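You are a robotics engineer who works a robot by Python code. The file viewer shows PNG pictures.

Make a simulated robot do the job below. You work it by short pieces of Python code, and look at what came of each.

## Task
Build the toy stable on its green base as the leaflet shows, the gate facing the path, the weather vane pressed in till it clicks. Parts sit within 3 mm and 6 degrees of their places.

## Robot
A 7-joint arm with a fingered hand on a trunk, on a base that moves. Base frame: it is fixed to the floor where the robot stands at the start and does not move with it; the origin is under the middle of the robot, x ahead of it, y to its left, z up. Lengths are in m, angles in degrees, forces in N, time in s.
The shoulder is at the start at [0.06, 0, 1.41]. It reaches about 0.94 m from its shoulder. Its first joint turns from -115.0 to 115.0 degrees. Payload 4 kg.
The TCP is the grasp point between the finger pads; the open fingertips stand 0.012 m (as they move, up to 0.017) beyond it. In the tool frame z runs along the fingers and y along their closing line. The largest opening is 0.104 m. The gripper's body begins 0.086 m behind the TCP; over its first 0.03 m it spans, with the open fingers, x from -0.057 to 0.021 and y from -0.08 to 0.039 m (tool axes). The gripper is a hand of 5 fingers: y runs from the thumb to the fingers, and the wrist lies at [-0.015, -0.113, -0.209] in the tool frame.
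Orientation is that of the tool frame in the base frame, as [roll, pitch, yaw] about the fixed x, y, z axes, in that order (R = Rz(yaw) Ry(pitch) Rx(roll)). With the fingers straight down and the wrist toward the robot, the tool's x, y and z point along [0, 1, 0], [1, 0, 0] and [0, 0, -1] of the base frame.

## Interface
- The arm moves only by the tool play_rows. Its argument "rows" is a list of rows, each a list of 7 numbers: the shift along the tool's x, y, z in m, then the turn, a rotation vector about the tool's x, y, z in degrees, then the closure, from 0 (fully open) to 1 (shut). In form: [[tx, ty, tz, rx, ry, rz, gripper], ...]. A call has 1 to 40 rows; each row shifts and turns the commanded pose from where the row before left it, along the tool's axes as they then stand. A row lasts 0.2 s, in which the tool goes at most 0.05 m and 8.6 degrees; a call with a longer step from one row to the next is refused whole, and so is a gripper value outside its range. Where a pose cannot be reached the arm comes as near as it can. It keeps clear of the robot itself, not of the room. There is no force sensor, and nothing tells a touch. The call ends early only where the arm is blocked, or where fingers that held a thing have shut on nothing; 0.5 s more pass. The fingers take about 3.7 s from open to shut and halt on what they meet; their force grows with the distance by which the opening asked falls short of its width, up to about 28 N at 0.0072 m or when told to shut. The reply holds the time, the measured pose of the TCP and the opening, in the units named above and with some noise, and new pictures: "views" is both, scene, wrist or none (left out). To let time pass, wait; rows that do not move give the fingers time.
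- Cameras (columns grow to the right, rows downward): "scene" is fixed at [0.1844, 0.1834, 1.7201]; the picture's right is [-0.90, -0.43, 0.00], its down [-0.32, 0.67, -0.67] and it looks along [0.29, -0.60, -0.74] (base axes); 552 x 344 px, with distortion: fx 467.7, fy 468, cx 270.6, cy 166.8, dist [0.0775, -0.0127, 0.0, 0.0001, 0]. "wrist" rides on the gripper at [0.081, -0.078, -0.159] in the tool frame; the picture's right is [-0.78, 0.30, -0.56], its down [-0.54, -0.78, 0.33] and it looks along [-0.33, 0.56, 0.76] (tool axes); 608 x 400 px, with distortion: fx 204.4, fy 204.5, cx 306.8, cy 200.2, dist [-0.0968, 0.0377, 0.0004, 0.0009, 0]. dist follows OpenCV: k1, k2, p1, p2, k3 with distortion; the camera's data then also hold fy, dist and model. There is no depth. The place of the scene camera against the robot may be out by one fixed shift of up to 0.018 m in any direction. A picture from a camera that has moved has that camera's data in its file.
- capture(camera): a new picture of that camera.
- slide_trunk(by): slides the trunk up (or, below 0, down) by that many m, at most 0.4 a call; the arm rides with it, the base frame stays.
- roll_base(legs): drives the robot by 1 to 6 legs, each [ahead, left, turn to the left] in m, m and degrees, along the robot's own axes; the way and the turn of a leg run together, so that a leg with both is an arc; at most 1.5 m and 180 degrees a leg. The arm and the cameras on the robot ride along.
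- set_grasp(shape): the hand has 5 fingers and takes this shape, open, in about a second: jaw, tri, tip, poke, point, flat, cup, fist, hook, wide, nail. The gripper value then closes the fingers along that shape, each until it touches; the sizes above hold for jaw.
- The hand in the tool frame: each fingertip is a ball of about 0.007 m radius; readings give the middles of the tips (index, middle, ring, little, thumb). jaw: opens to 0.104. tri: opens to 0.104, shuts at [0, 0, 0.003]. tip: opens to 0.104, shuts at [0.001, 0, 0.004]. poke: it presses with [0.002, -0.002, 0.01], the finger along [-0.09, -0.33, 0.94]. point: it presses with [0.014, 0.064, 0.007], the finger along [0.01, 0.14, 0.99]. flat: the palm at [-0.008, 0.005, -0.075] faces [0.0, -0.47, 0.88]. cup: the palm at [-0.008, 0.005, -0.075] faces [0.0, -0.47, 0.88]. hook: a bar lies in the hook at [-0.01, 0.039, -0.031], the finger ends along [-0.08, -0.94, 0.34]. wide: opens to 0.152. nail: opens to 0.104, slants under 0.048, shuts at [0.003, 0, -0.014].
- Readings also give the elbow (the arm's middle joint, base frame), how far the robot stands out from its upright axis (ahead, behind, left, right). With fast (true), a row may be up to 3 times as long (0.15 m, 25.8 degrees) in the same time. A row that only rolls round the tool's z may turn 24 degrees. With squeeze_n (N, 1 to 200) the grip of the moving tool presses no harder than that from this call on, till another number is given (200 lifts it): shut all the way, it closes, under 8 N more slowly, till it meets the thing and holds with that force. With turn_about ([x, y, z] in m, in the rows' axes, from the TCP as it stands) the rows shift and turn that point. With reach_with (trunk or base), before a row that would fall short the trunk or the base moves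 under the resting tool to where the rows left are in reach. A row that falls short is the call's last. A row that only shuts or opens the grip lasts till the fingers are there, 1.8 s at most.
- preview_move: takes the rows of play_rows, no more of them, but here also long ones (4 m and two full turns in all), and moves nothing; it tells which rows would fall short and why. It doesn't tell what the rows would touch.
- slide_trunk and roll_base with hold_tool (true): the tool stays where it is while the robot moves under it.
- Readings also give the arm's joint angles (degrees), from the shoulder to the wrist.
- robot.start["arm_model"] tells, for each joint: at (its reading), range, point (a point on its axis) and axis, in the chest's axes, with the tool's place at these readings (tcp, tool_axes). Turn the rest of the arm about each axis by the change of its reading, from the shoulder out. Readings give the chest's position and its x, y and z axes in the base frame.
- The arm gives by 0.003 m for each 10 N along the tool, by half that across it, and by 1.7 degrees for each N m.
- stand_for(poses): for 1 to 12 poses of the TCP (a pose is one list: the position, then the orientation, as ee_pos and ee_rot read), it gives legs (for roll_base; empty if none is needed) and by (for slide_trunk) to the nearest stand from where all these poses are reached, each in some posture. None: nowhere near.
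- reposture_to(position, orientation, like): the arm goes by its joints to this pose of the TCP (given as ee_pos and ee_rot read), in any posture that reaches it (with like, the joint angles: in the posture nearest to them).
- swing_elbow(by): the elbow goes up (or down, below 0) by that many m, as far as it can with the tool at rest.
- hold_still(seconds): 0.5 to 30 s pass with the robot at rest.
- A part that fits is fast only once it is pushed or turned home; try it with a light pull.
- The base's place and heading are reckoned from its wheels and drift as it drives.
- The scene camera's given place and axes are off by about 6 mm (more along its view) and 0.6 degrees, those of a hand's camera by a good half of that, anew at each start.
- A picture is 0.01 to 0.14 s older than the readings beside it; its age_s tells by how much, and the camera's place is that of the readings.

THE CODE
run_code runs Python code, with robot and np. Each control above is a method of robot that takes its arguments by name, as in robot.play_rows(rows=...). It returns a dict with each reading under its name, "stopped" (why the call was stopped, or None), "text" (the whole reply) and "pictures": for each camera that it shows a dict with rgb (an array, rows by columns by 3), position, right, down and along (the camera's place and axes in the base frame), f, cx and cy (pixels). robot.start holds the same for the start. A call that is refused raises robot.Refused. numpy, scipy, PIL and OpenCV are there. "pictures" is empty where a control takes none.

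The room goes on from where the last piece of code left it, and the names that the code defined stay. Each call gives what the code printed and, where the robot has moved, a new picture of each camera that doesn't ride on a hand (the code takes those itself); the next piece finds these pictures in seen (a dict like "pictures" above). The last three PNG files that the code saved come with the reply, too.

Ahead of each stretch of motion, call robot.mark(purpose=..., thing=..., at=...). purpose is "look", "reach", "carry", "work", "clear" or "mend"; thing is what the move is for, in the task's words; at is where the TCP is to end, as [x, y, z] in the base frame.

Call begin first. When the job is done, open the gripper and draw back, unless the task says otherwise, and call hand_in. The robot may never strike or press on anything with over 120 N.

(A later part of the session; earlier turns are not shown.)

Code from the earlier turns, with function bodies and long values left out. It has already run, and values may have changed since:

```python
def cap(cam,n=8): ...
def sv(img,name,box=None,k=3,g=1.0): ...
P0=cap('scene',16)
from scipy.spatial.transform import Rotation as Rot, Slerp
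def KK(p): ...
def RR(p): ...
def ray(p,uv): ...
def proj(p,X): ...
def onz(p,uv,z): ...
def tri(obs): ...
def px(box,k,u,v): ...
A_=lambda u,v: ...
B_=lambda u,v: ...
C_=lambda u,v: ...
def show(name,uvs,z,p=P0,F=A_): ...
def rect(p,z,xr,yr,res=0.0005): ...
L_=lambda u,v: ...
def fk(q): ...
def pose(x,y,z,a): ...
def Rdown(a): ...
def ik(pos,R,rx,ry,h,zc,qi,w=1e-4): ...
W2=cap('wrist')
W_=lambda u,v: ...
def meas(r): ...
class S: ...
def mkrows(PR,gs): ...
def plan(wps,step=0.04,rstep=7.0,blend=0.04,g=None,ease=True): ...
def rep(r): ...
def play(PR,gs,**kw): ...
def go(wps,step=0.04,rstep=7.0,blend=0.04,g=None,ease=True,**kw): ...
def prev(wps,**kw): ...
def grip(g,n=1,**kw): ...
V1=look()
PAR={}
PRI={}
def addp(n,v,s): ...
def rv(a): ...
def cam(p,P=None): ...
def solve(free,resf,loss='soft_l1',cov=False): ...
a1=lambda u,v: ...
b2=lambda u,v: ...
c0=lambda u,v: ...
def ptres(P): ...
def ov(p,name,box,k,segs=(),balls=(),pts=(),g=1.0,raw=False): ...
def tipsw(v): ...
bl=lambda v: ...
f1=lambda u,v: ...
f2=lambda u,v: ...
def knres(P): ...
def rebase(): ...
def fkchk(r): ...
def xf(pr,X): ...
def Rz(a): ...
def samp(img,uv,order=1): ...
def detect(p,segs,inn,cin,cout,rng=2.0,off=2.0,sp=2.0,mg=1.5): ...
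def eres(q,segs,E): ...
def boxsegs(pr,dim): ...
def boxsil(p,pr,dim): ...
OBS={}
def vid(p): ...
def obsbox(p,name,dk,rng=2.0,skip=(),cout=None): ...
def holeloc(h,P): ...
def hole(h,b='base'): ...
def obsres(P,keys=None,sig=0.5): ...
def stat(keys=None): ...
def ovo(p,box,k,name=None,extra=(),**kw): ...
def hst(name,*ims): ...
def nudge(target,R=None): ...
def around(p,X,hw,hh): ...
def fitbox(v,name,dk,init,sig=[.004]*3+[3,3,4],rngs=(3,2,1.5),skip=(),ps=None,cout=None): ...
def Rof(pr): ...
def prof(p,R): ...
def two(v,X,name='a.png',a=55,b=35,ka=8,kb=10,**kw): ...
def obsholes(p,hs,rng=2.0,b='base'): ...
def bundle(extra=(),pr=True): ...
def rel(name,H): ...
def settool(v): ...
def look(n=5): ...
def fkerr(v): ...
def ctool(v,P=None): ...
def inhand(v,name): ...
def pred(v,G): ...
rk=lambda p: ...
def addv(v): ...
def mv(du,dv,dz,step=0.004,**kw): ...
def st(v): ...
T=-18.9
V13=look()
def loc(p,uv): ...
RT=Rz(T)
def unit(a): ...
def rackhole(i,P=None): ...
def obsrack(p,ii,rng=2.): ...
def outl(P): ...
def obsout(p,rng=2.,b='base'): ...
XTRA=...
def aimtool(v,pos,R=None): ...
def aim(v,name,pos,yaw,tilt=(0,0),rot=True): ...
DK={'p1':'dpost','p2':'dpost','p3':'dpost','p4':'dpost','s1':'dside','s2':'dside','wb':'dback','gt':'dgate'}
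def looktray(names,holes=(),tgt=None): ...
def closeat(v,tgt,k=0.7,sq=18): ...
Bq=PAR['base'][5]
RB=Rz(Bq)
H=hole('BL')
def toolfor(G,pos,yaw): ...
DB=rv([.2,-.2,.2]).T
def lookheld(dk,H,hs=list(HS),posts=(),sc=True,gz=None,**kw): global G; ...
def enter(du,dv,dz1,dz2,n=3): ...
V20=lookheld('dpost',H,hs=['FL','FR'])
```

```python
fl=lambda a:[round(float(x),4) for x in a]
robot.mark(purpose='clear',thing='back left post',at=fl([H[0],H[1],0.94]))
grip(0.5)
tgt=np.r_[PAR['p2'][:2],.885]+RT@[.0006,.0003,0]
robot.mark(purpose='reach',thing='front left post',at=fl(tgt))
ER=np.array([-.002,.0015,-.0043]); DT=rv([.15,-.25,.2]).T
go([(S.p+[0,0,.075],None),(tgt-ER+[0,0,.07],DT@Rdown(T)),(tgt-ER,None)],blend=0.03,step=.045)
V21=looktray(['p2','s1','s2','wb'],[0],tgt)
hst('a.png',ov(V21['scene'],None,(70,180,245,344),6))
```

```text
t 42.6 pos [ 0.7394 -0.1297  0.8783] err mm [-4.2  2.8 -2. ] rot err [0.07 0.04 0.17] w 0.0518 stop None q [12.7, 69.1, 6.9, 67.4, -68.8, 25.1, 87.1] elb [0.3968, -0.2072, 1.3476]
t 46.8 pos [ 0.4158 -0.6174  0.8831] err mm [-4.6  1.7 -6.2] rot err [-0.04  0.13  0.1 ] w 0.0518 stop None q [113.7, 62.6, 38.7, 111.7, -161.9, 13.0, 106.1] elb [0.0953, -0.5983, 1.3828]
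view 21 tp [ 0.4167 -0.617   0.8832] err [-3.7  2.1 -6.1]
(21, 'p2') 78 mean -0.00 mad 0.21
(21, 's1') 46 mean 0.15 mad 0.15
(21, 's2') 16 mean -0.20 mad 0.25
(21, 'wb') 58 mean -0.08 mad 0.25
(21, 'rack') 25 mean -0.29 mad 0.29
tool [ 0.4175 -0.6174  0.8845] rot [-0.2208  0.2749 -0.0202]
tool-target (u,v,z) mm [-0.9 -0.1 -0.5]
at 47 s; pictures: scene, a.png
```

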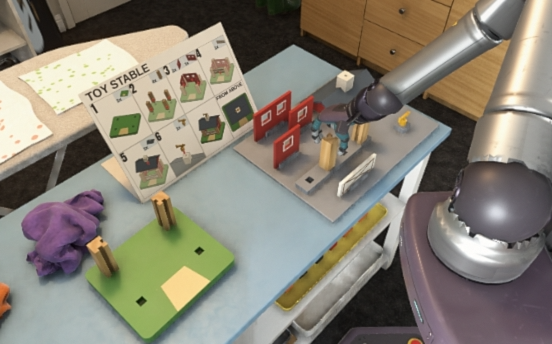

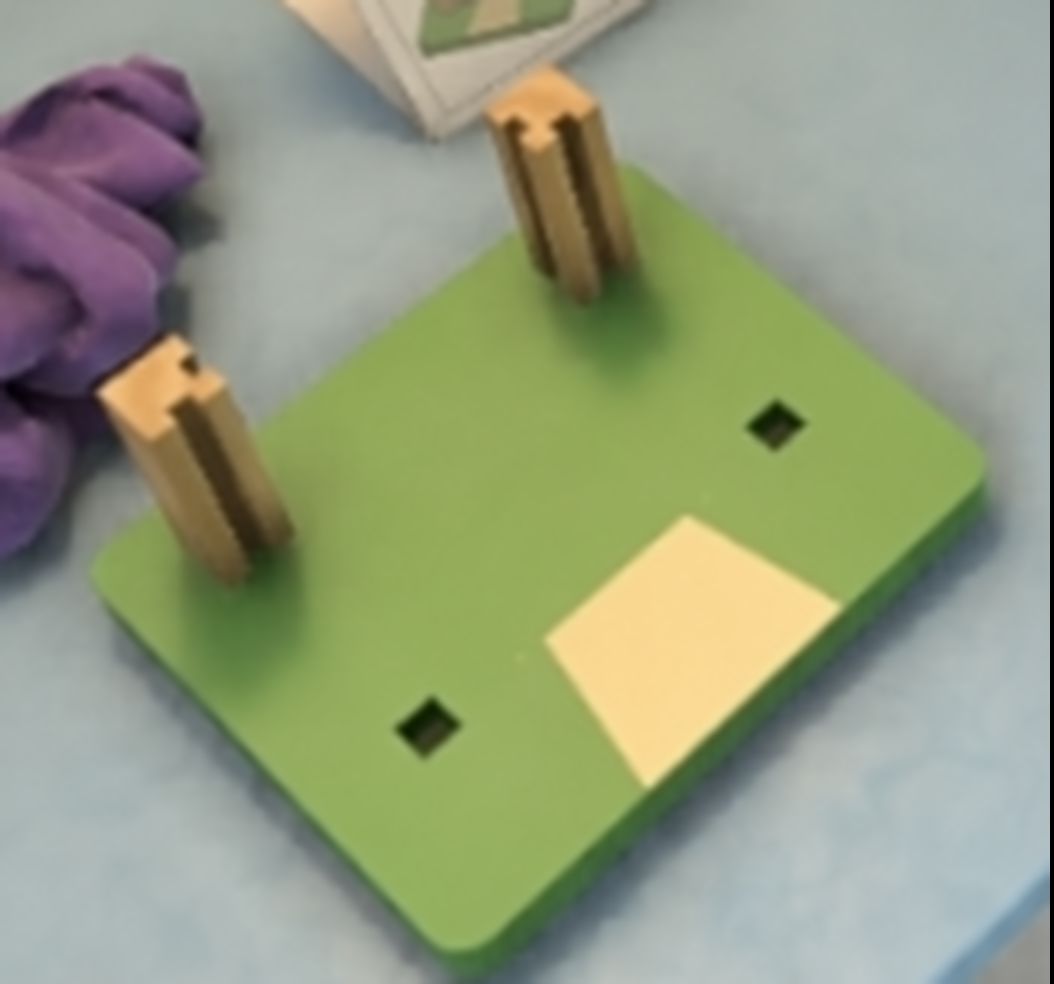

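```python
closeat(V21,tgt)
V22=looktray(['s1','s2','wb'],[0],tgt); fitbox(V22,'h22','dpost',PAR['p2'],sig=[.001,.001,.0003,2,2,2],ps=[V22]); G=inhand(V22,'h22'); print(G)
two(V22,V22['tp']-[0,0,.02],ka=6,kb=8)
H=hole('FL'); EB=np.array([-.0045,.0015,-.0035])
tp,tR=toolfor(G,H+[0,0,.026],Bq); tp=tp-EB; tR=DB@tR
wp=[(S.p+[0,0,.06],None),(tp+[0,0,.03],tR),(tp,None)]
prev(wp,blend=.03)
```

```text
t 49.0 pos [ 0.4182 -0.619   0.8852] err mm [-2.9  0.3 -4.1] rot err [-0.07  0.04  0.1 ] w 0.0214 stop None q [113.7, 62.5, 38.7, 111.8, -161.7, 13.1, 106.1] elb [0.094, -0.6001, 1.3814]
[[0.0087, 0.017, 0.0037], [-0.0087, 0.0185, 0.003], [-0.0249, -0.0072, -0.0616], [-0.0363, -0.0072, -0.067], [-0.0004, -0.0219, 0.0037]]
view 22 tp [ 0.4181 -0.6177  0.8854] err [-2.9  1.6 -3.9]
(22, 's1') 47 mean 0.10 mad 0.12
(22, 's2') 10 mean -0.38 mad 0.64
(22, 'wb') 58 mean -0.10 mad 0.26
(22, 'rack') 23 mean -0.33 mad 0.33
tool [ 0.4179 -0.6169  0.8852] rot [-0.2413  0.2587 -0.025 ]
tool-target (u,v,z) mm [-0.7  0.6  0.2]
h22 [  0.4175  -0.6181   0.806   -1.0115  -1.3397 -19.258 ] [0.0002 0.0002 0.0003 0.2211 0.1545 0.6913]
(22, 'h22') 66 mean 0.05 mad 0.13
(array([-0.0009,  0.0003,  0.0792]), array([[-0.0058,  1.    ,  0.0037],
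       [ 0.9995,  0.006 , -0.0307],
       [-0.0308,  0.0035, -0.9995]]))
every row is in reach
fingertips at the last pose, as now bent (base frame): [[0.652, -0.098, 0.906], [0.648, -0.115, 0.906], [0.622, -0.124, 0.973], [0.618, -0.135, 0.978], [0.612, -0.096, 0.908]]
at 49 s; pictures: scene, a.png
```

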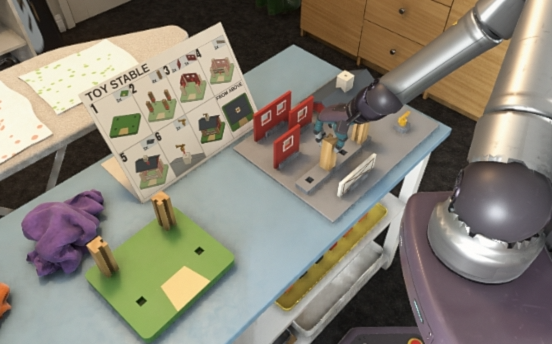

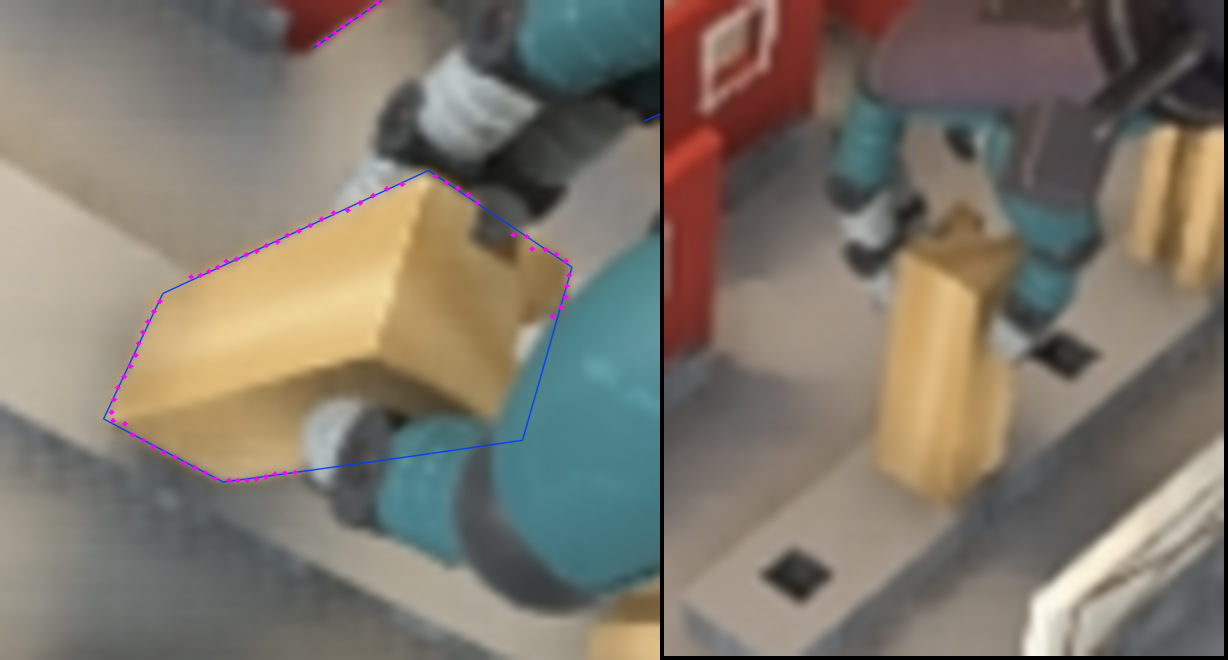

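```python
robot.mark(purpose='carry',thing='front left post',at=fl([H[0],H[1],0.883]))
wp=[(S.p+[0,0,.06]+RT@[.002,0,0],None),(tp+[0,0,.03],tR),(tp,None)]
go(wp,blend=.03,step=.045)
addp('qBL',[*hole('BL'),0,0,Bq],[.0004,.0004,.0002,.2,.2,2])
V23=lookheld('dpost',H,hs=['FR'],posts=['BL'],gz=.0794); two(V23,V23['tp']-[0,0,.05],a=60,b=30,ka=6,kb=8); ovo(V23,(0,0,608,400),2,'w.png');
```

```text
t 52.8 pos [ 0.6352 -0.1041  0.914 ] err mm [-2.3 -0.3  1.3] rot err [ 0.08 -0.23  0.04] w 0.0207 stop None q [35.1, 69.1, 49.1, 90.9, -108.5, 55.3, 109.1] elb [0.4025, -0.3369, 1.3453]
view 23 tp [ 0.6347 -0.1027  0.9137] err [-2.8  1.1  1. ]
(23, 'base') 17 mean 0.20 mad 0.21
(23, 'base', 'o') 44 mean -0.08 mad 0.17
(23, 'qBL') 72 mean -0.00 mad 0.18
[-0.0011 -0.0014 -0.0006 -0.0708 -0.009  -0.0417]
h23 [  0.6311  -0.1036   0.8336  -0.1304   0.2294 -20.212 ] [0.0002 0.0002 0.0003 0.2061 0.1562 0.6016]
(23, 'h23') 69 mean 0.04 mad 0.19
('s23', 'h23') 31 mean 0.10 mad 0.27
G [-0.0002 -0.0001  0.0795] [-0.1132 -1.5734 -3.8659]
rel mm (u,v,z) [ 0.7 -1.2 29.6] tilt [-0.19  0.18] dyaw -3.83
tool rel [  3.2  -0.9 109.1] cmd rel [  6.9   0.5 108.7] diff [-3.6 -1.4  0.4] [[0.0077, 0.0168, 0.0044], [-0.0102, 0.0173, 0.0039], [0.0018, -0.0225, 0.0028]]
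at 53 s; pictures: scene, a.png, w.png
```

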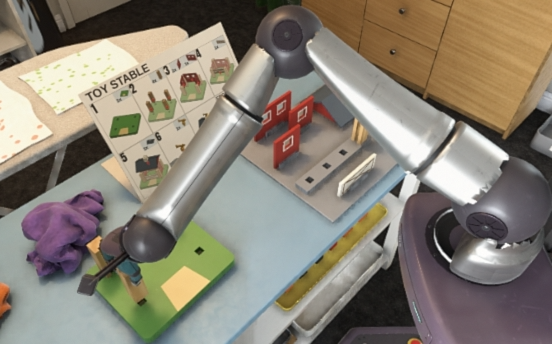

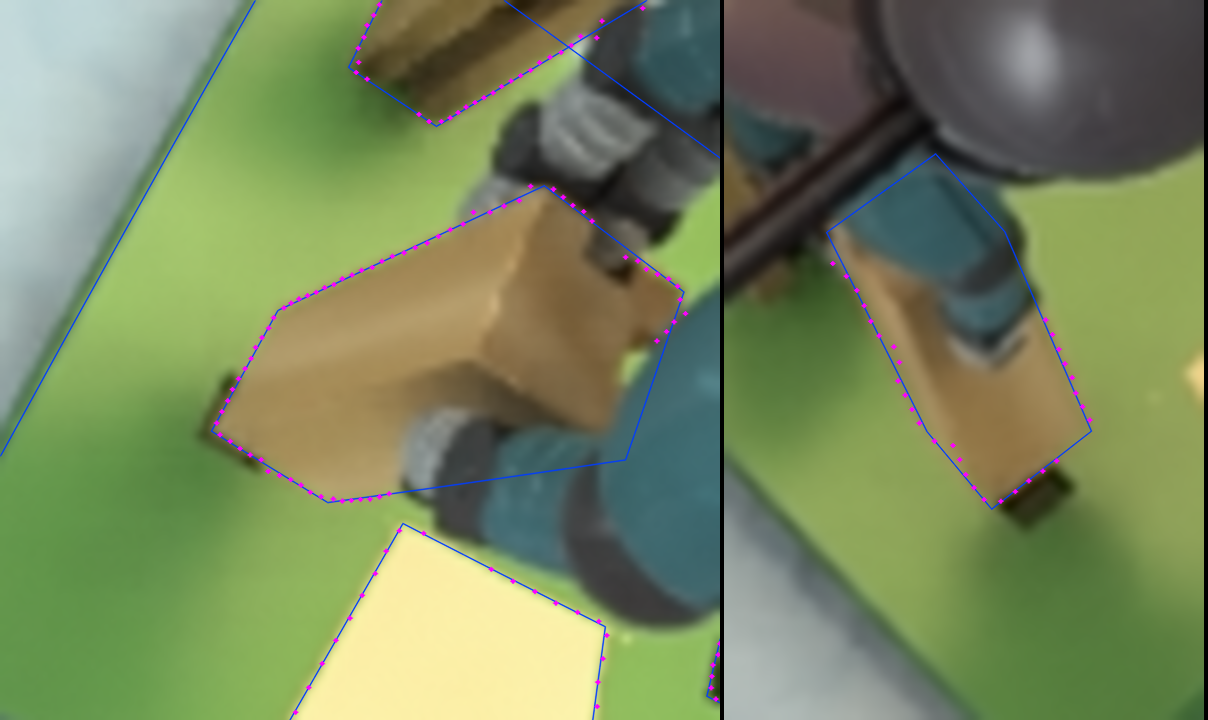

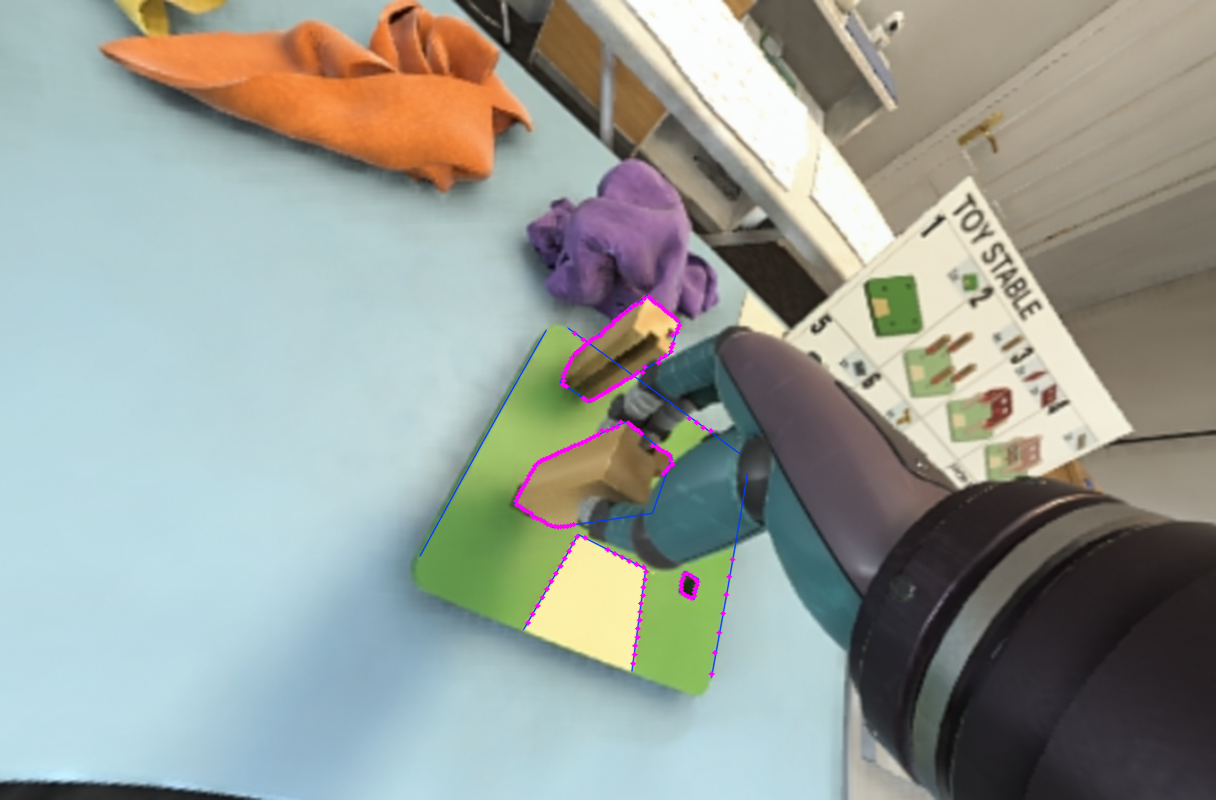

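```python
go([aim(V23,'h23',H+[0,0,.0155],Bq)],step=0.005,ease=False)
V24=lookheld('dpost',H,hs=['FR'],posts=['BL'],gz=.0794)
```

```text
t 53.8 pos [ 0.6331 -0.1005  0.8965] err mm [-3.8  2.  -2.1] rot err [ 0.2  -0.26 -0.19] w 0.0206 stop None q [35.2, 70.5, 47.7, 91.2, -112.1, 52.2, 109.0] elb [0.4042, -0.3389, 1.3347]
view 24 tp [ 0.6336 -0.1008  0.8975] err [-3.4  1.7 -1. ]
(24, 'base') 18 mean 0.13 mad 0.22
(24, 'base', 'o') 45 mean -0.08 mad 0.14
(24, 'qBL') 59 mean 0.06 mad 0.17
[-0.0012 -0.001  -0.0012 -0.0802 -0.0101 -0.0401]
h24 [  0.6304  -0.1017   0.8169   0.5338  -0.278  -13.1134] [0.0002 0.0002 0.0003 0.2198 0.1642 0.6368]
(24, 'h24') 64 mean -0.06 mad 0.17
('s24', 'h24') 31 mean 0.11 mad 0.17
G [-0.0006  0.      0.0795] [ 0.3754 -1.5863 -0.5006]
rel mm (u,v,z) [-0.5  0.5 12.9] tilt [ 0.59 -0.12] dyaw 3.26
tool rel [ 1.4  0.9 92.4] cmd rel [ 6.   1.5 94.6] diff [-4.6 -0.6 -2.2] [[0.0077, 0.0168, 0.0044], [-0.0102, 0.0173, 0.0039], [0.0003, -0.0228, 0.0028]]
at 54 s; pictures: scene
```

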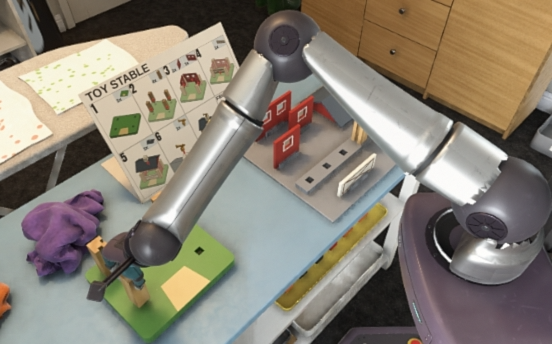

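```python
bx=(250,200,345,275)
hst('a.png',ovo(V23,bx,8),ovo(V24,bx,8))
V25=lookheld('dpost',H,hs=['FR'],posts=['BL'],gz=.0794)
```

```text
view 25 tp [ 0.6336 -0.1008  0.8975] err [-3.4  1.7 -1. ]
(25, 'base') 18 mean 0.17 mad 0.23
(25, 'base', 'o') 45 mean -0.06 mad 0.15
(25, 'qBL') 61 mean 0.03 mad 0.19
[-0.0012 -0.001  -0.0012 -0.0805 -0.0059 -0.0321]
h25 [  0.6304  -0.1016   0.817    0.5421  -0.2884 -12.9105] [0.0002 0.0002 0.0003 0.2148 0.1648 0.6359]
(25, 'h25') 65 mean -0.04 mad 0.19
('s25', 'h25') 32 mean 0.11 mad 0.18
G [-0.0006  0.      0.0794] [ 0.3843 -1.5994 -0.3055]
rel mm (u,v,z) [-0.6  0.5 13. ] tilt [ 0.6  -0.12] dyaw 3.47
tool rel [ 1.3  0.9 92.4] cmd rel [ 6.   1.5 94.6] diff [-4.6 -0.6 -2.2] [[0.0077, 0.0168, 0.0044], [-0.0102, 0.0173, 0.0039], [0.0003, -0.0228, 0.0028]]
at 54 s; pictures: a.png
```

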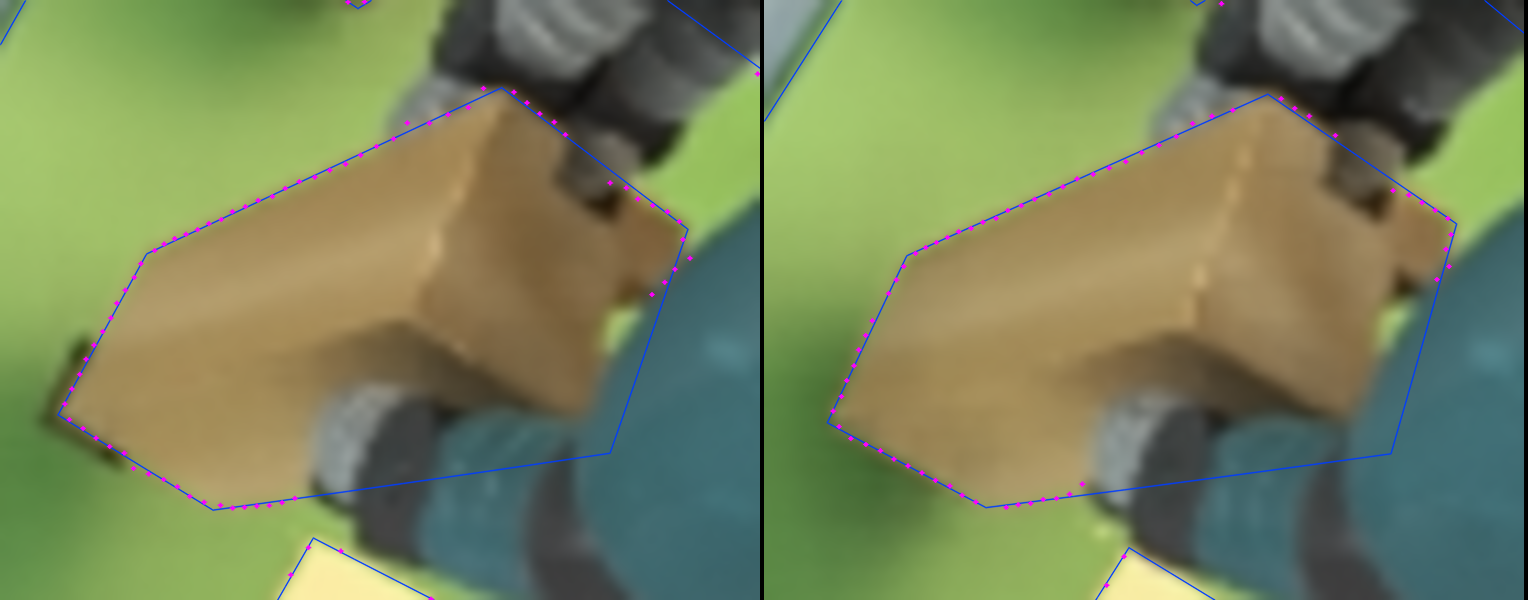

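```python
a=aim(V24,'h24',H+[0,0,.0135],Bq+0.8,tilt=PAR['h24'][3:5]*.5)
go([a],ease=False)
V26=lookheld('dpost',H,hs=['FR'],posts=['BL'],gz=.0794)
```

```text
t 54.4 pos [ 0.6321 -0.1017  0.8969] err mm [-5.4  1.2 -2.3] rot err [ 0.23 -0.06  0.47] w 0.0206 stop None q [34.6, 70.6, 47.8, 90.4, -110.4, 53.5, 109.3] elb [0.4043, -0.3366, 1.334]
view 26 tp [ 0.6328 -0.1003  0.8979] err [-4.7  2.6 -1.2]
(26, 'base') 18 mean 0.23 mad 0.31
(26, 'base', 'o') 37 mean -0.08 mad 0.20
(26, 'qBL') 72 mean -0.05 mad 0.17
[-0.0007 -0.0017 -0.0006 -0.0481 -0.063  -0.021 ]
h26 [  0.6292  -0.1014   0.8181   0.4017   0.2163 -15.4504] [0.0002 0.0002 0.0003 0.2122 0.1639 0.6318]
(26, 'h26') 67 mean -0.04 mad 0.20
('s26', 'h26') 33 mean 0.18 mad 0.23
G [-0.0004 -0.0004  0.0793] [ 0.2212 -1.519  -0.9523]
rel mm (u,v,z) [-1.7  0.4 14.1] tilt [0.32 0.32] dyaw 0.93
tool rel [ 1.2  0.7 93.3] cmd rel [ 6.6  1.4 95.2] diff [-5.4 -0.7 -1.8] [[0.0077, 0.0168, 0.0044], [-0.0102, 0.0173, 0.0039], [0.0003, -0.0228, 0.0028]]
at 54 s; pictures: scene
```

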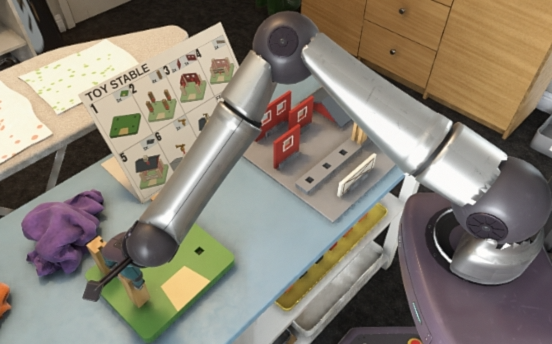

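```python
mv(1.4,-0.3,-0.5)
V27=lookheld('dpost',H,hs=['FR'],posts=['BL'],gz=.0794)
```

```text
t 55.0 pos [ 0.6344 -0.101   0.8961] err mm [-4.4  2.5 -2.6] rot err [ 0.23 -0.07  0.37] w 0.0206 stop None q [34.6, 70.7, 47.7, 90.1, -110.2, 53.4, 109.0] elb [0.4062, -0.3318, 1.3335]
view 27 tp [ 0.6347 -0.1024  0.8966] err [-4.1  1.2 -2.1]
(27, 'base') 18 mean 0.19 mad 0.21
(27, 'base', 'o') 42 mean -0.06 mad 0.13
(27, 'qBL') 63 mean -0.04 mad 0.16
[-0.0004 -0.0003  0.0001 -0.0855 -0.0308 -0.0042]
h27 [  0.6313  -0.1026   0.8175   0.3099   0.4912 -15.1533] [0.0002 0.0002 0.0003 0.2155 0.1582 0.6137]
(27, 'h27') 66 mean -0.06 mad 0.17
('s27', 'h27') 32 mean 0.11 mad 0.18
G [-0.0007 -0.0004  0.0793] [ 0.1879 -1.2902 -0.5322]
rel mm (u,v,z) [ 0.6 -0.2 13.5] tilt [0.16 0.56] dyaw 1.22
tool rel [ 3.5  0.6 92.7] cmd rel [ 8.   1.1 94.7] diff [-4.5 -0.5 -2. ] [[0.0077, 0.0168, 0.0044], [-0.0102, 0.0173, 0.0039], [0.0003, -0.0228, 0.0028]]
at 55 s; pictures: scene
```

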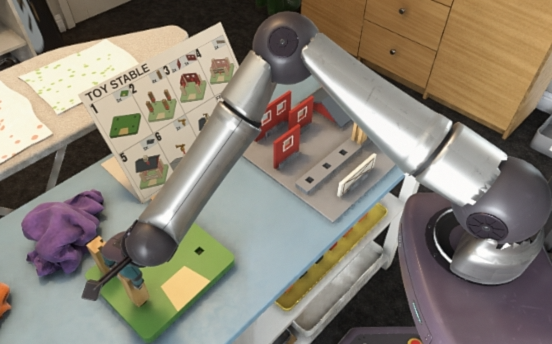

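```python
enter(-0.3,0.1,-0.5,-5)
V28=lookheld('dpost',H,hs=['FR'],posts=['BL'],gz=.0794)
```

```text
t 56.1 pos [ 0.6352 -0.1014  0.8931] err mm [-3.3  2.  -0.1] rot err [0.28 0.13 0.27] w 0.0207 stop None q [34.3, 71.2, 47.3, 89.8, -110.7, 53.2, 109.4] elb [0.4076, -0.3322, 1.3324]
view 28 tp [ 0.6335 -0.1003  0.8924] err [-5.   3.  -0.8]
(28, 'base') 18 mean 0.12 mad 0.34
(28, 'base', 'o') 38 mean -0.11 mad 0.21
(28, 'qBL') 68 mean -0.05 mad 0.22
[ 0.0004 -0.0023  0.0001 -0.1117 -0.0537 -0.0113]
h28 [  0.6306  -0.1022   0.8132   1.0014   1.0416 -12.9918] [0.0001 0.0002 0.0003 0.2047 0.1552 0.6322]
(28, 'h28') 69 mean -0.02 mad 0.17
('s28', 'h28') 33 mean 0.09 mad 0.17
G [-0.0005 -0.0007  0.0793] [ 0.6006 -0.6072  1.6894]
rel mm (u,v,z) [-0.2  0.1  9.2] tilt [0.67 1.28] dyaw 3.39
tool rel [ 3.   0.5 88.5] cmd rel [ 7.7  1.2 89.2] diff [-4.7 -0.6 -0.7] [[0.0077, 0.0168, 0.0044], [-0.008, 0.0175, 0.0039], [-0.0006, -0.0219, 0.0034]]
at 56 s; pictures: scene
```

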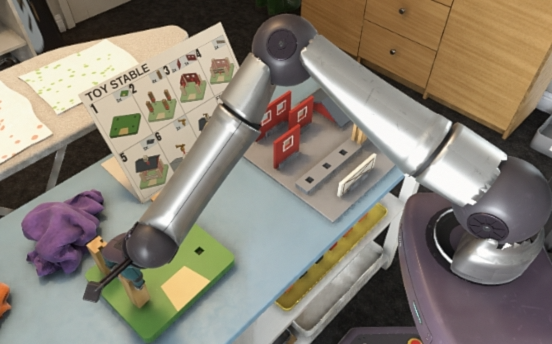

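```python
p1=S.p+RB@[-.0014,.0006,-.003]; R1_=Rz(-2)@S.R
play([(p1+[0,0,-.0027*i],R1_) for i in range(4)],[1.0]*4)
V29=lookheld('dpost',H,hs=['FR'],posts=['BL'])
```

```text
t 57.3 pos [ 0.6337 -0.0997  0.8831] err mm [-3.7  2.7  1. ] rot err [ 0.32 -0.1   0.37] w 0.021 stop None q [33.6, 72.9, 47.3, 88.9, -111.6, 54.7, 111.6] elb [0.4099, -0.3303, 1.3227]
view 29 tp [ 0.6344 -0.0991  0.8833] err [-3.   3.3  1.2]
(29, 'base') 18 mean 0.23 mad 0.26
(29, 'base', 'o') 35 mean -0.12 mad 0.27
(29, 'qBL') 75 mean 0.02 mad 0.16
[-0.0017 -0.002  -0.0004 -0.0886 -0.0339 -0.1147]
h29 [  0.6302  -0.1018   0.8049  -0.3027  -0.1368 -13.86  ] [0.0002 0.0002 0.0006 0.2622 0.1824 0.6179]
(29, 'h29') 65 mean -0.04 mad 0.13
('s29', 'h29') 31 mean 0.14 mad 0.18
G [-0.0014  0.0002  0.078 ] [-0.3549 -1.9207  2.6714]
rel mm (u,v,z) [-0.7  0.3  0.9] tilt [-0.25 -0.22] dyaw 2.52
tool rel [ 1.4  1.6 78.9] cmd rel [ 6.3  1.8 78.1] diff [-4.9 -0.1  0.9] [[0.0092, 0.0167, 0.0037], [-0.0086, 0.0181, 0.0032], [-0.0006, -0.0219, 0.0034]]
at 57 s; pictures: scene
```

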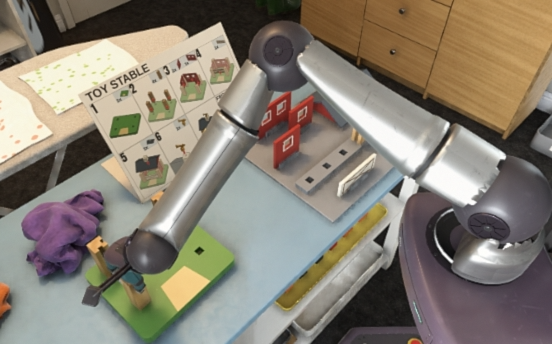

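```python
play([(S.p+[0,0,.001],Rz(-3.0)@S.R)],[1.0])
V30=lookheld('dpost',H,hs=['FR'],posts=['BL'])
tgt=np.r_[xf(np.r_[PAR['p1'][:3],0,0,-19.2],[0,-.2028,0])[:2],.885]+RT@[.0015,.0003,0]; print(tgt,PAR['p4'])
prev([(S.p+[0,0,.075],None),(tgt-ER+[0,0,.07],DT@Rdown(T)),(tgt-ER,None)],blend=0.03,step=.045)
```

```text
t 57.9 pos [ 0.6339 -0.0996  0.8831] err mm [-3.5  2.8  0. ] rot err [ 0.28 -0.21  0.47] w 0.021 stop None q [33.0, 73.0, 47.4, 88.3, -110.5, 56.4, 113.4] elb [0.4103, -0.3247, 1.3225]
view 30 tp [ 0.6335 -0.1001  0.8841] err [-3.9  2.3  1.1]
(30, 'base') 17 mean 0.20 mad 0.23
(30, 'base', 'o') 32 mean -0.16 mad 0.18
(30, 'qBL') 75 mean 0.06 mad 0.16
[-0.0002 -0.0009 -0.0012 -0.0709  0.0107 -0.0293]
h30 [  0.631   -0.1017   0.8044  -0.1799  -0.078  -15.98  ] [0.0002 0.0002 0.0006 0.2621 0.173  0.6045]
(30, 'h30') 66 mean 0.00 mad 0.14
('s30', 'h30') 30 mean 0.08 mad 0.23
G [-0.0016  0.0005  0.0785] [-0.3285 -1.8985  3.4571]
rel mm (u,v,z) [0.  0.6 0.4] tilt [-0.15 -0.13] dyaw 0.4
tool rel [ 2.   2.  78.9] cmd rel [ 6.3  1.8 79.1] diff [-4.3  0.2 -0.1] [[0.0092, 0.0167, 0.0037], [-0.0086, 0.0181, 0.0032], [-0.0006, -0.0219, 0.0034]]
[ 0.3747 -0.7456  0.885 ] [  0.3738  -0.7465   0.8047  -0.0185   0.0475 -17.1986]
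every row is in reach
fingertips at the last pose, as now bent (base frame): [[0.393, -0.742, 0.882], [0.389, -0.759, 0.883], [0.361, -0.767, 0.952], [0.358, -0.779, 0.957], [0.353, -0.739, 0.883]]
at 58 s; pictures: scene
```

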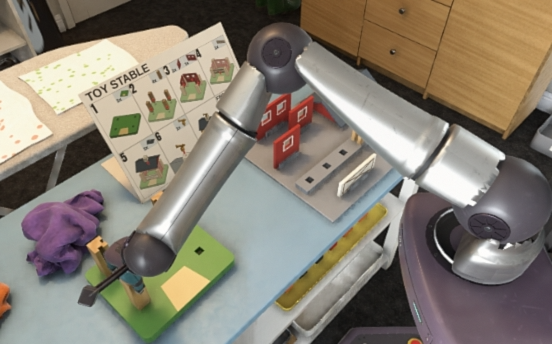

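```python
robot.mark(purpose='clear',thing='front left post',at=fl([H[0],H[1],0.96]))
grip(0.5)
go([(S.p+[0,0,.08],None)],step=.04,ease=False)
def ikw(pos,R,qi): return ik(np.array(pos)-[.011,.004,-.004],R,.0265,-.3165,26.7,1.2207,np.array(qi,float))
def fkw(q):
    p,R,pts=fk(q); c=np.array([.0265,-.3165,0])+Rz(26.7)@[.0145,0,1.2207]+[.011,.004,-.004]; return c+Rz(26.7)@p,Rz(26.7)@R,c+pts@Rz(26.7).T
def jpath(qa,qb):
    for s in np.linspace(0,1,9):
        p,R,_=fkw(qa+(qb-qa)*s); print(np.round(p,3),np.round(Rot.from_matrix(R@Rdown(T).T).as_rotvec(degrees=True)))
qb,e=ikw(tgt+[0,0,.07],Rdown(T),[65,58,-38,95,-72,-50,58]); print(qb,e); jpath(np.array(S.r['joint angles']),qb)
```

```text
t 59.5 pos [ 0.6325 -0.1011  0.8811] err mm [-4.9  1.3 -2. ] rot err [0.25 0.01 0.37] w 0.0521 stop None q [32.9, 73.2, 47.3, 88.3, -110.5, 56.4, 113.6] elb [0.4157, -0.3279, 1.3214]
t 60.5 pos [ 0.632  -0.0987  0.9593] err mm [-5.4  3.7 -3.8] rot err [0.25 0.01 0.37] w 0.0521 stop None q [35.7, 64.6, 52.9, 91.4, -102.2, 59.6, 107.1] elb [0.3909, -0.3378, 1.3721]
[ 65.914   58.1615 -41.6059  94.6342 -82.8803 -53.7488  64.6598] 2.8412685535265904e-08
[ 0.638 -0.091  0.966] [ 1.  1. -0.]
[ 0.647 -0.171  0.917] [0. 5. 1.]
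[ 0.644 -0.26   0.879] [1. 8. 2.]
[ 0.627 -0.353  0.856] [ 2. 10.  3.]
[ 0.597 -0.446  0.847] [ 3. 10.  2.]
[ 0.555 -0.535  0.853] [4. 9. 2.]
[ 0.503 -0.617  0.873] [4. 7. 1.]
[ 0.442 -0.688  0.908] [3. 4. 0.]
[ 0.375 -0.746  0.955] [-0. -0. -0.]
at 60 s; pictures: scene
```

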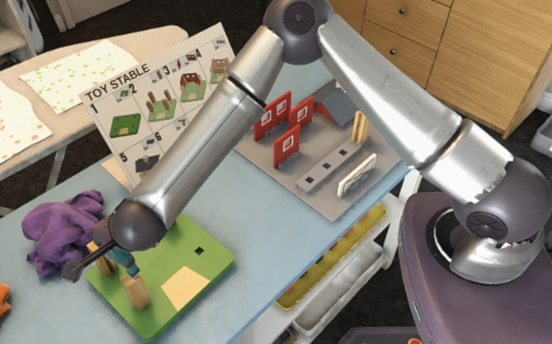

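```python
robot.mark(purpose='reach',thing='front right post',at=fl(tgt))
go([((S.p+tgt)/2*[1,1,0]+[0,0,.99],None),(tgt-ER+[0,0,.07],DT@Rdown(T))],blend=0.25,step=.045)
V31=looktray(['p4','s1','s2','wb'],[0,1,2],tgt)
```

```text
t 64.8 pos [ 0.3736 -0.7434  0.9561] err mm [-3.1  3.7 -3.2] rot err [0.19 0.16 0.3 ] w 0.0521 stop None q [106.3, 49.4, 15.9, 96.4, -123.8, -20.2, 76.0] elb [0.1242, -0.5521, 1.4475]
view 31 tp [ 0.3724 -0.7443  0.9557] err [-4.3  2.8 -3.6]
(31, 'p4') 68 mean 0.15 mad 0.27
(31, 's1') 67 mean -0.14 mad 0.18
(31, 's2') 49 mean 0.20 mad 0.32
(31, 'wb') 55 mean 0.15 mad 0.18
(31, 'rack') 67 mean -0.25 mad 0.26
tool [ 0.3733 -0.7433  0.956 ] rot [-0.0012  0.4474 -0.0128]
tool-target (u,v,z) mm [-2.1  1.7 71. ]
at 65 s; pictures: scene
```

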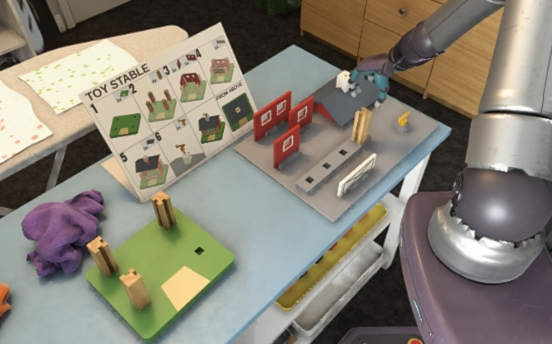

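```python
keep={0,1,2,4,12,13,31,'s0','s4','s12','s13',20,30}
for k in [k for k in OBS if k[0] not in keep or (k[1][0]=='h' and k[1] not in('h4','h12'))]: del OBS[k]
for k in [('s0','p4'),(0,'p4'),(1,'p4')]: OBS.pop(k,None)
addp('qFL',[*hole('FL'),0,0,Bq],[.002,.002,.001,.2,.2,2])
for q in('qBL','qBR'): PRI[q][1][:3]=[.002,.002,.001]
sc=V31['scene']
for n in ('p4','qBL','qBR','qFL'): obsbox(sc,n,'dpost',1.5)
obsrack(sc,[0,1,2],1.5)
for n in('s1','s2','wb','gt'):
    PRI[n][0][2]=.789;PRI[n][1][2]=.0005
    for p in (P0,V1,V13,W2,V31):
        if (vid(p),n) in OBS: obsbox(p,n,DK[n],1.5,skip=(0,2,4,6))
obsbox(V31,'gt','dgate',2,skip=(0,2,4,6))
bundle(XTRA)
Bq=PAR['base'][5]; RB=Rz(Bq)
for q in('BL','BR','FL'): rel('q'+q,hole(q))
tgt=np.r_[PAR['p4'][:2],.885]+RT@[.0018,.0001,0]
a=aimtool(V31,tgt,Rdown(T)); print(RT.T@(ctool(V31)[0]-tgt))
go([(a[0]+[0,0,.035],a[1]),a],step=0.025,blend=.005,g=0.55,ease=False)
V32=looktray(['p4','s1','s2','wb'],[0,1,2],tgt)
```

```text
sc [ 0.0061  0.0017 -0.0041 -0.0453 -0.3885  0.0747] [0.002  0.0019 0.0018 0.1079 0.0991 0.0608]
wc [-0.003  -0.0006 -0.0039 -0.5284  0.203   0.0188] [0.0006 0.0006 0.0009 0.0662 0.0672 0.062 ]
dbase [0.1099 0.1596 0.0169] [0.0002 0.0002 0.    ]
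dpost [0.0293 0.0997] [0.0001 0.0003]
v0 [-0.0002 -0.0012  0.0011 -0.0365  0.017  -0.0437] [0.0006 0.0006 0.0006 0.0597 0.0635 0.0506]
v1 [-0.0005  0.0001  0.0001  0.068  -0.024  -0.0157] [0.0004 0.0004 0.0004 0.0593 0.0576 0.0463]
v2 [ 0.0003 -0.0002 -0.0011 -0.0136  0.0129  0.0285] [0.0004 0.0004 0.0005 0.0728 0.0671 0.0686]
v4 [ 0.0006 -0.0002  0.0001 -0.0243  0.0028  0.0037] [0.0004 0.0004 0.0004 0.0574 0.0678 0.0463]
v12 [ 0.0003  0.0004  0.0006 -0.0074  0.0263 -0.0247] [0.0004 0.0004 0.0004 0.0704 0.0694 0.047 ]
v13 [-0.      0.0012 -0.0003  0.0042 -0.0452 -0.0232] [0.0005 0.0005 0.0005 0.0635 0.0633 0.0533]
v20 [-0.0006 -0.0009 -0.0001 -0.0116 -0.0123  0.0599] [0.0005 0.0006 0.0006 0.0741 0.0758 0.0575]
v30 [-0.0001 -0.0001 -0.0008 -0.0209 -0.008  -0.0223] [0.0006 0.0005 0.0005 0.0715 0.0729 0.0676]
v31 [0.0007 0.0007 0.0004 0.0084 0.0227 0.0225] [0.0005 0.0005 0.0005 0.0671 0.0672 0.0582]
base [  0.661   -0.1939   0.804    0.0057   0.0109 -16.3819] [0.0006 0.0007 0.0008 0.045  0.0462 0.0748]
gt [  0.3349  -0.6132   0.789    0.0084   0.0177 -19.0957] [0.0006 0.0009 0.0005 0.2603 0.425  0.1056]
h12 [  0.6911  -0.2863   0.8039  -0.135   -0.0218 -16.2907] [0.0006 0.0007 0.0011 0.3285 0.2601 0.6828]
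h4 [  0.6887  -0.29     0.8477  -1.0039   1.0828 -15.6496] [0.0006 0.0007 0.001  0.3201 0.2539 0.6816]
p1 [  0.4397  -0.5539   0.806   -0.0089  -0.0125 -18.6432] [0.0005 0.0006 0.0007 0.0865 0.0825 0.5493]
p2 [  0.4175  -0.6177   0.8063  -0.026    0.0069 -18.7133] [0.0005 0.0006 0.0008 0.084  0.0853 0.3961]
p3 [  0.3953  -0.6816   0.8068  -0.0059  -0.0328 -19.5194] [0.0005 0.0006 0.0008 0.0922 0.0885 0.6326]
p4 [  0.3734  -0.7459   0.8062  -0.0103   0.0158 -19.2764] [0.0006 0.0007 0.001  0.0942 0.0888 0.7311]
qBL [  0.7368  -0.1326   0.8044   0.1447  -0.0451 -15.5103] [0.0007 0.0008 0.0007 0.1509 0.1631 0.5982]
qBR [  0.6912  -0.2864   0.804    0.0197  -0.0146 -16.0634] [0.0008 0.0008 0.0009 0.1812 0.1871 1.202 ]
qFL [  0.6316  -0.1016   0.804    0.0479  -0.0325 -15.4281] [0.0008 0.0008 0.001  0.1717 0.1804 0.875 ]
rack [  0.4398  -0.5539   0.8057   0.0034  -0.0046 -18.9665] [0.0005 0.0006 0.0008 0.0497 0.0499 0.1351]
s1 [  0.5273  -0.6052   0.7891   0.0543   0.2283 -18.7755] [0.0006 0.0006 0.0004 0.1304 0.2666 0.2008]
s2 [  0.5396  -0.7249   0.7889   0.2376   0.1146 -19.8508] [0.0007 0.0007 0.0004 0.2317 0.3371 0.4273]
wb [  0.6121  -0.6974   0.789   -0.0681  -0.0002 -19.4335] [0.0008 0.0007 0.0005 0.1811 0.3741 0.2833]
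dside [0.0075 0.0906 0.0997] [0.0004 0.0002 0.0009]
dback [0.0072 0.1409 0.0997] [0.001  0.0005 0.0011]
dgate [0.0084 0.141  0.0515] [0.0001 0.0012 0.0009]
drack [0.0677] [0.0002]
dout [ 0.0897 -0.1289  0.1244 -0.0589  0.0327  0.0454] [0.0002 0.003  0.0002 0.0001 0.0001 0.0006]
time 13.348862886428833
rel mm (u,v,z) [0.5 0.3 0.5] tilt [ 0.15 -0.  ] dyaw 0.87
rel mm (u,v,z) [ 0.2 -0.5  0. ] tilt [ 0.02 -0.01] dyaw 0.32
rel mm (u,v,z) [0.8 0.4 0. ] tilt [ 0.06 -0.02] dyaw 0.95
[-0.0029  0.002   0.0711]
t 66.0 pos [ 0.3748 -0.7489  0.8842] err mm [-4.   1.1 -4. ] rot err [-0.08  0.05  0.42] w 0.0452 stop None q [105.3, 59.8, 14.4, 92.5, -106.7, -18.4, 56.0] elb [0.1365, -0.5876, 1.3944]
view 32 tp [ 0.3751 -0.748   0.8857] err [-3.6  2.  -2.5]
(32, 'p4') 79 mean -0.01 mad 0.13
(32, 's1') 67 mean 0.06 mad 0.12
(32, 's2') 57 mean 0.11 mad 0.19
(32, 'wb') 59 mean 0.03 mad 0.14
(32, 'rack') 94 mean -0.42 mad 0.42
tool [ 0.3758 -0.748   0.8853] rot [-0.1568 -0.1001  0.0797]
tool-target (u,v,z) mm [ 1.1 -1.3  0.3]
at 66 s; pictures: scene
```

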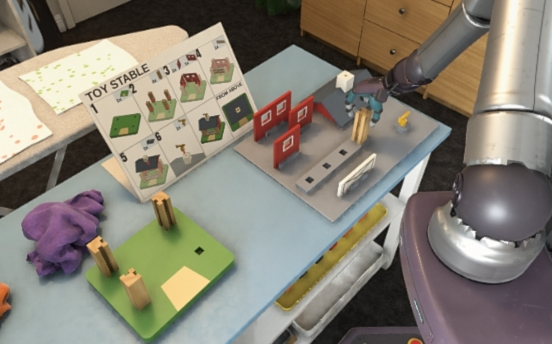

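```python
closeat(V32,tgt,k=.6)
V33=looktray(['s1','s2','wb'],[0,1,2],tgt); fitbox(V33,'h33','dpost',PAR['p4'],sig=[.001,.001,.0003,2,2,2],ps=[V33]); G=inhand(V33,'h33'); print(G)
two(V33,V33['tp']-[0,0,.02],ka=6,kb=8)
H=hole('FR')
tp,tR=toolfor(G,H+[0,0,.026],Bq); tp=tp-EB; tR=DB@tR
wp=[(S.p+[0,0,.065],None),(tp+[0,0,.03],tR),(tp,None)]
prev(wp,blend=.03)
```

```text
t 67.9 pos [ 0.3746 -0.7488  0.8839] err mm [-3.8  0.2 -4.3] rot err [-0.08  0.05  0.42] w 0.0255 stop None q [104.3, 59.5, 13.0, 92.5, -105.2, -19.3, 55.4] elb [0.1432, -0.5819, 1.3966]
[[0.0086, 0.0201, 0.0046], [-0.0088, 0.0191, 0.0048], [-0.0251, -0.0075, -0.0625], [-0.0358, -0.0077, -0.0663], [0.0003, -0.0199, 0.0031]]
view 33 tp [ 0.375  -0.7479  0.8854] err [-3.4  1.1 -2.8]
(33, 's1') 67 mean 0.09 mad 0.15
(33, 's2') 56 mean 0.11 mad 0.17
(33, 'wb') 59 mean 0.02 mad 0.15
(33, 'rack') 95 mean -0.43 mad 0.43
tool [ 0.3757 -0.7479  0.885 ] rot [-0.1897 -0.086   0.0682]
tool-target (u,v,z) mm [ 0.9 -1.2  0. ]
h33 [  0.3744  -0.7466   0.8063   0.4005   1.7491 -20.6203] [0.0002 0.0002 0.0003 0.2241 0.1637 0.6986]
(33, 'h33') 73 mean 0.00 mad 0.20
(array([ 0.001 , -0.0018,  0.0788]), array([[-0.0312,  0.9995,  0.0006],
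       [ 0.9989,  0.0311,  0.0336],
       [ 0.0336,  0.0016, -0.9994]]))
every row is in reach
fingertips at the last pose, as now bent (base frame): [[0.607, -0.252, 0.907], [0.602, -0.268, 0.907], [0.571, -0.277, 0.972], [0.567, -0.287, 0.977], [0.566, -0.25, 0.907]]
at 68 s; pictures: scene, a.png
```

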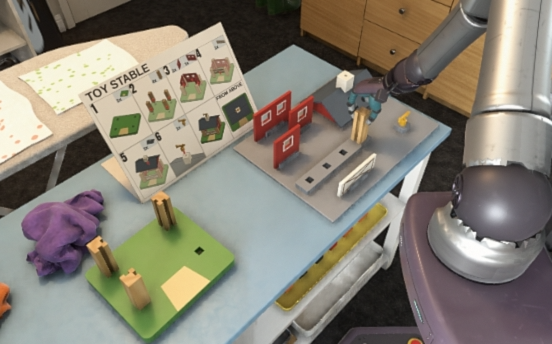

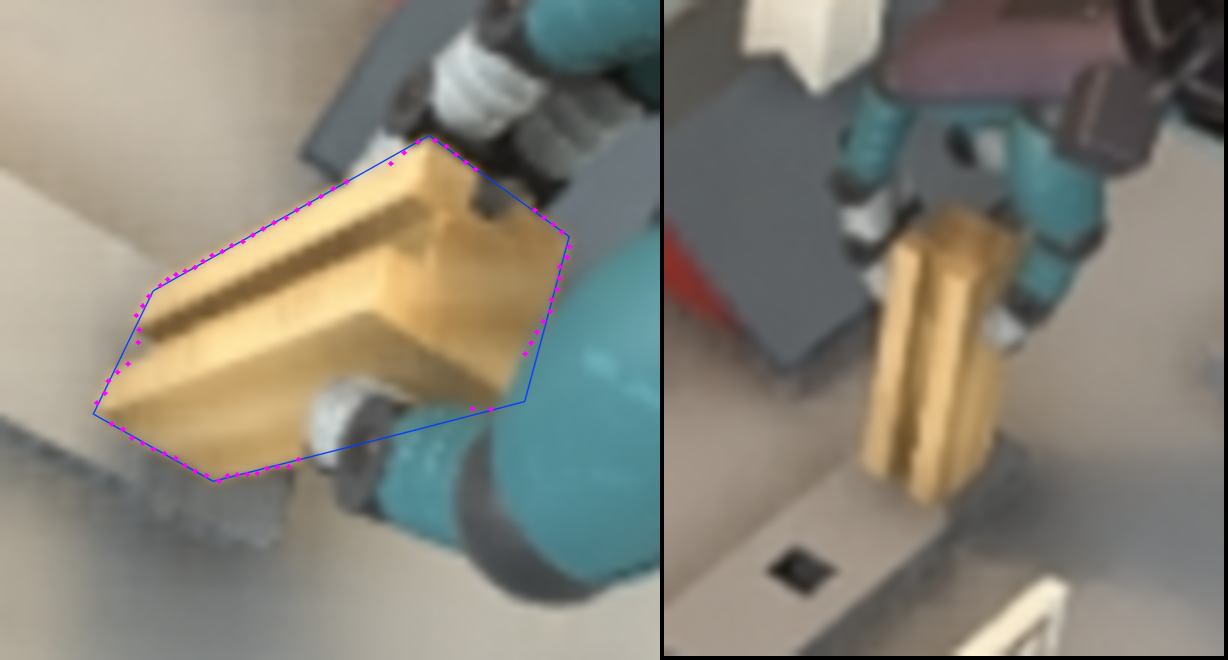

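```python
robot.mark(purpose='carry',thing='front right post',at=fl([H[0],H[1],0.883]))
wp=[(S.p+[0,0,.065]+RT@[-.003,0,0],None),(tp+[0,0,.03],tR),(tp,None)]
go(wp,blend=.03,step=.045)
V34=lookheld('dpost',H,hs=[],posts=['BL','FL','BR'],gz=.0791); two(V34,V34['tp']-[0,0,.05],a=60,b=30,ka=6,kb=8); ovo(V34,(0,0,608,400),2,'w.png');
```

```text
t 72.1 pos [ 0.5876 -0.2528  0.9093] err mm [-1.5  4.4 -3. ] rot err [ 0.27 -0.19 -0.1 ] w 0.025 stop None q [2.7, 51.7, -18.6, 110.9, 17.7, -16.4, 13.1] elb [0.3305, -0.1762, 1.4379]
view 34 tp [ 0.5884 -0.2521  0.9099] err [-0.7  5.1 -2.4]
(34, 'base', 'o') 66 mean -0.06 mad 0.16
(34, 'qBL') 79 mean -0.02 mad 0.21
(34, 'qFL') 103 mean 0.10 mad 0.20
(34, 'qBR') 61 mean 0.04 mad 0.25
[-0.0006  0.0001 -0.0013 -0.0065  0.0331 -0.0619]
h34 [  0.5886  -0.2524   0.8294  -0.383    0.1646 -16.0887] [0.0002 0.0002 0.0003 0.2123 0.1632 0.6906]
(34, 'h34') 73 mean 0.01 mad 0.19
('s34', 'h34') 24 mean -0.02 mad 0.26
G [-0.0001 -0.0018  0.0791] [-0.4312  1.9634 -1.0936]
rel mm (u,v,z) [ 2.   3.2 25.4] tilt [-0.41  0.05] dyaw 0.29
tool rel [  1.2   3.3 104.6] cmd rel [  3.9  -1.2 108.3] diff [-2.7  4.6 -3.7] [[0.0083, 0.0187, 0.0039], [-0.0088, 0.0191, 0.0048], [-0.0013, -0.0204, 0.0026]]
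at 72 s; pictures: scene, a.png, w.png
```

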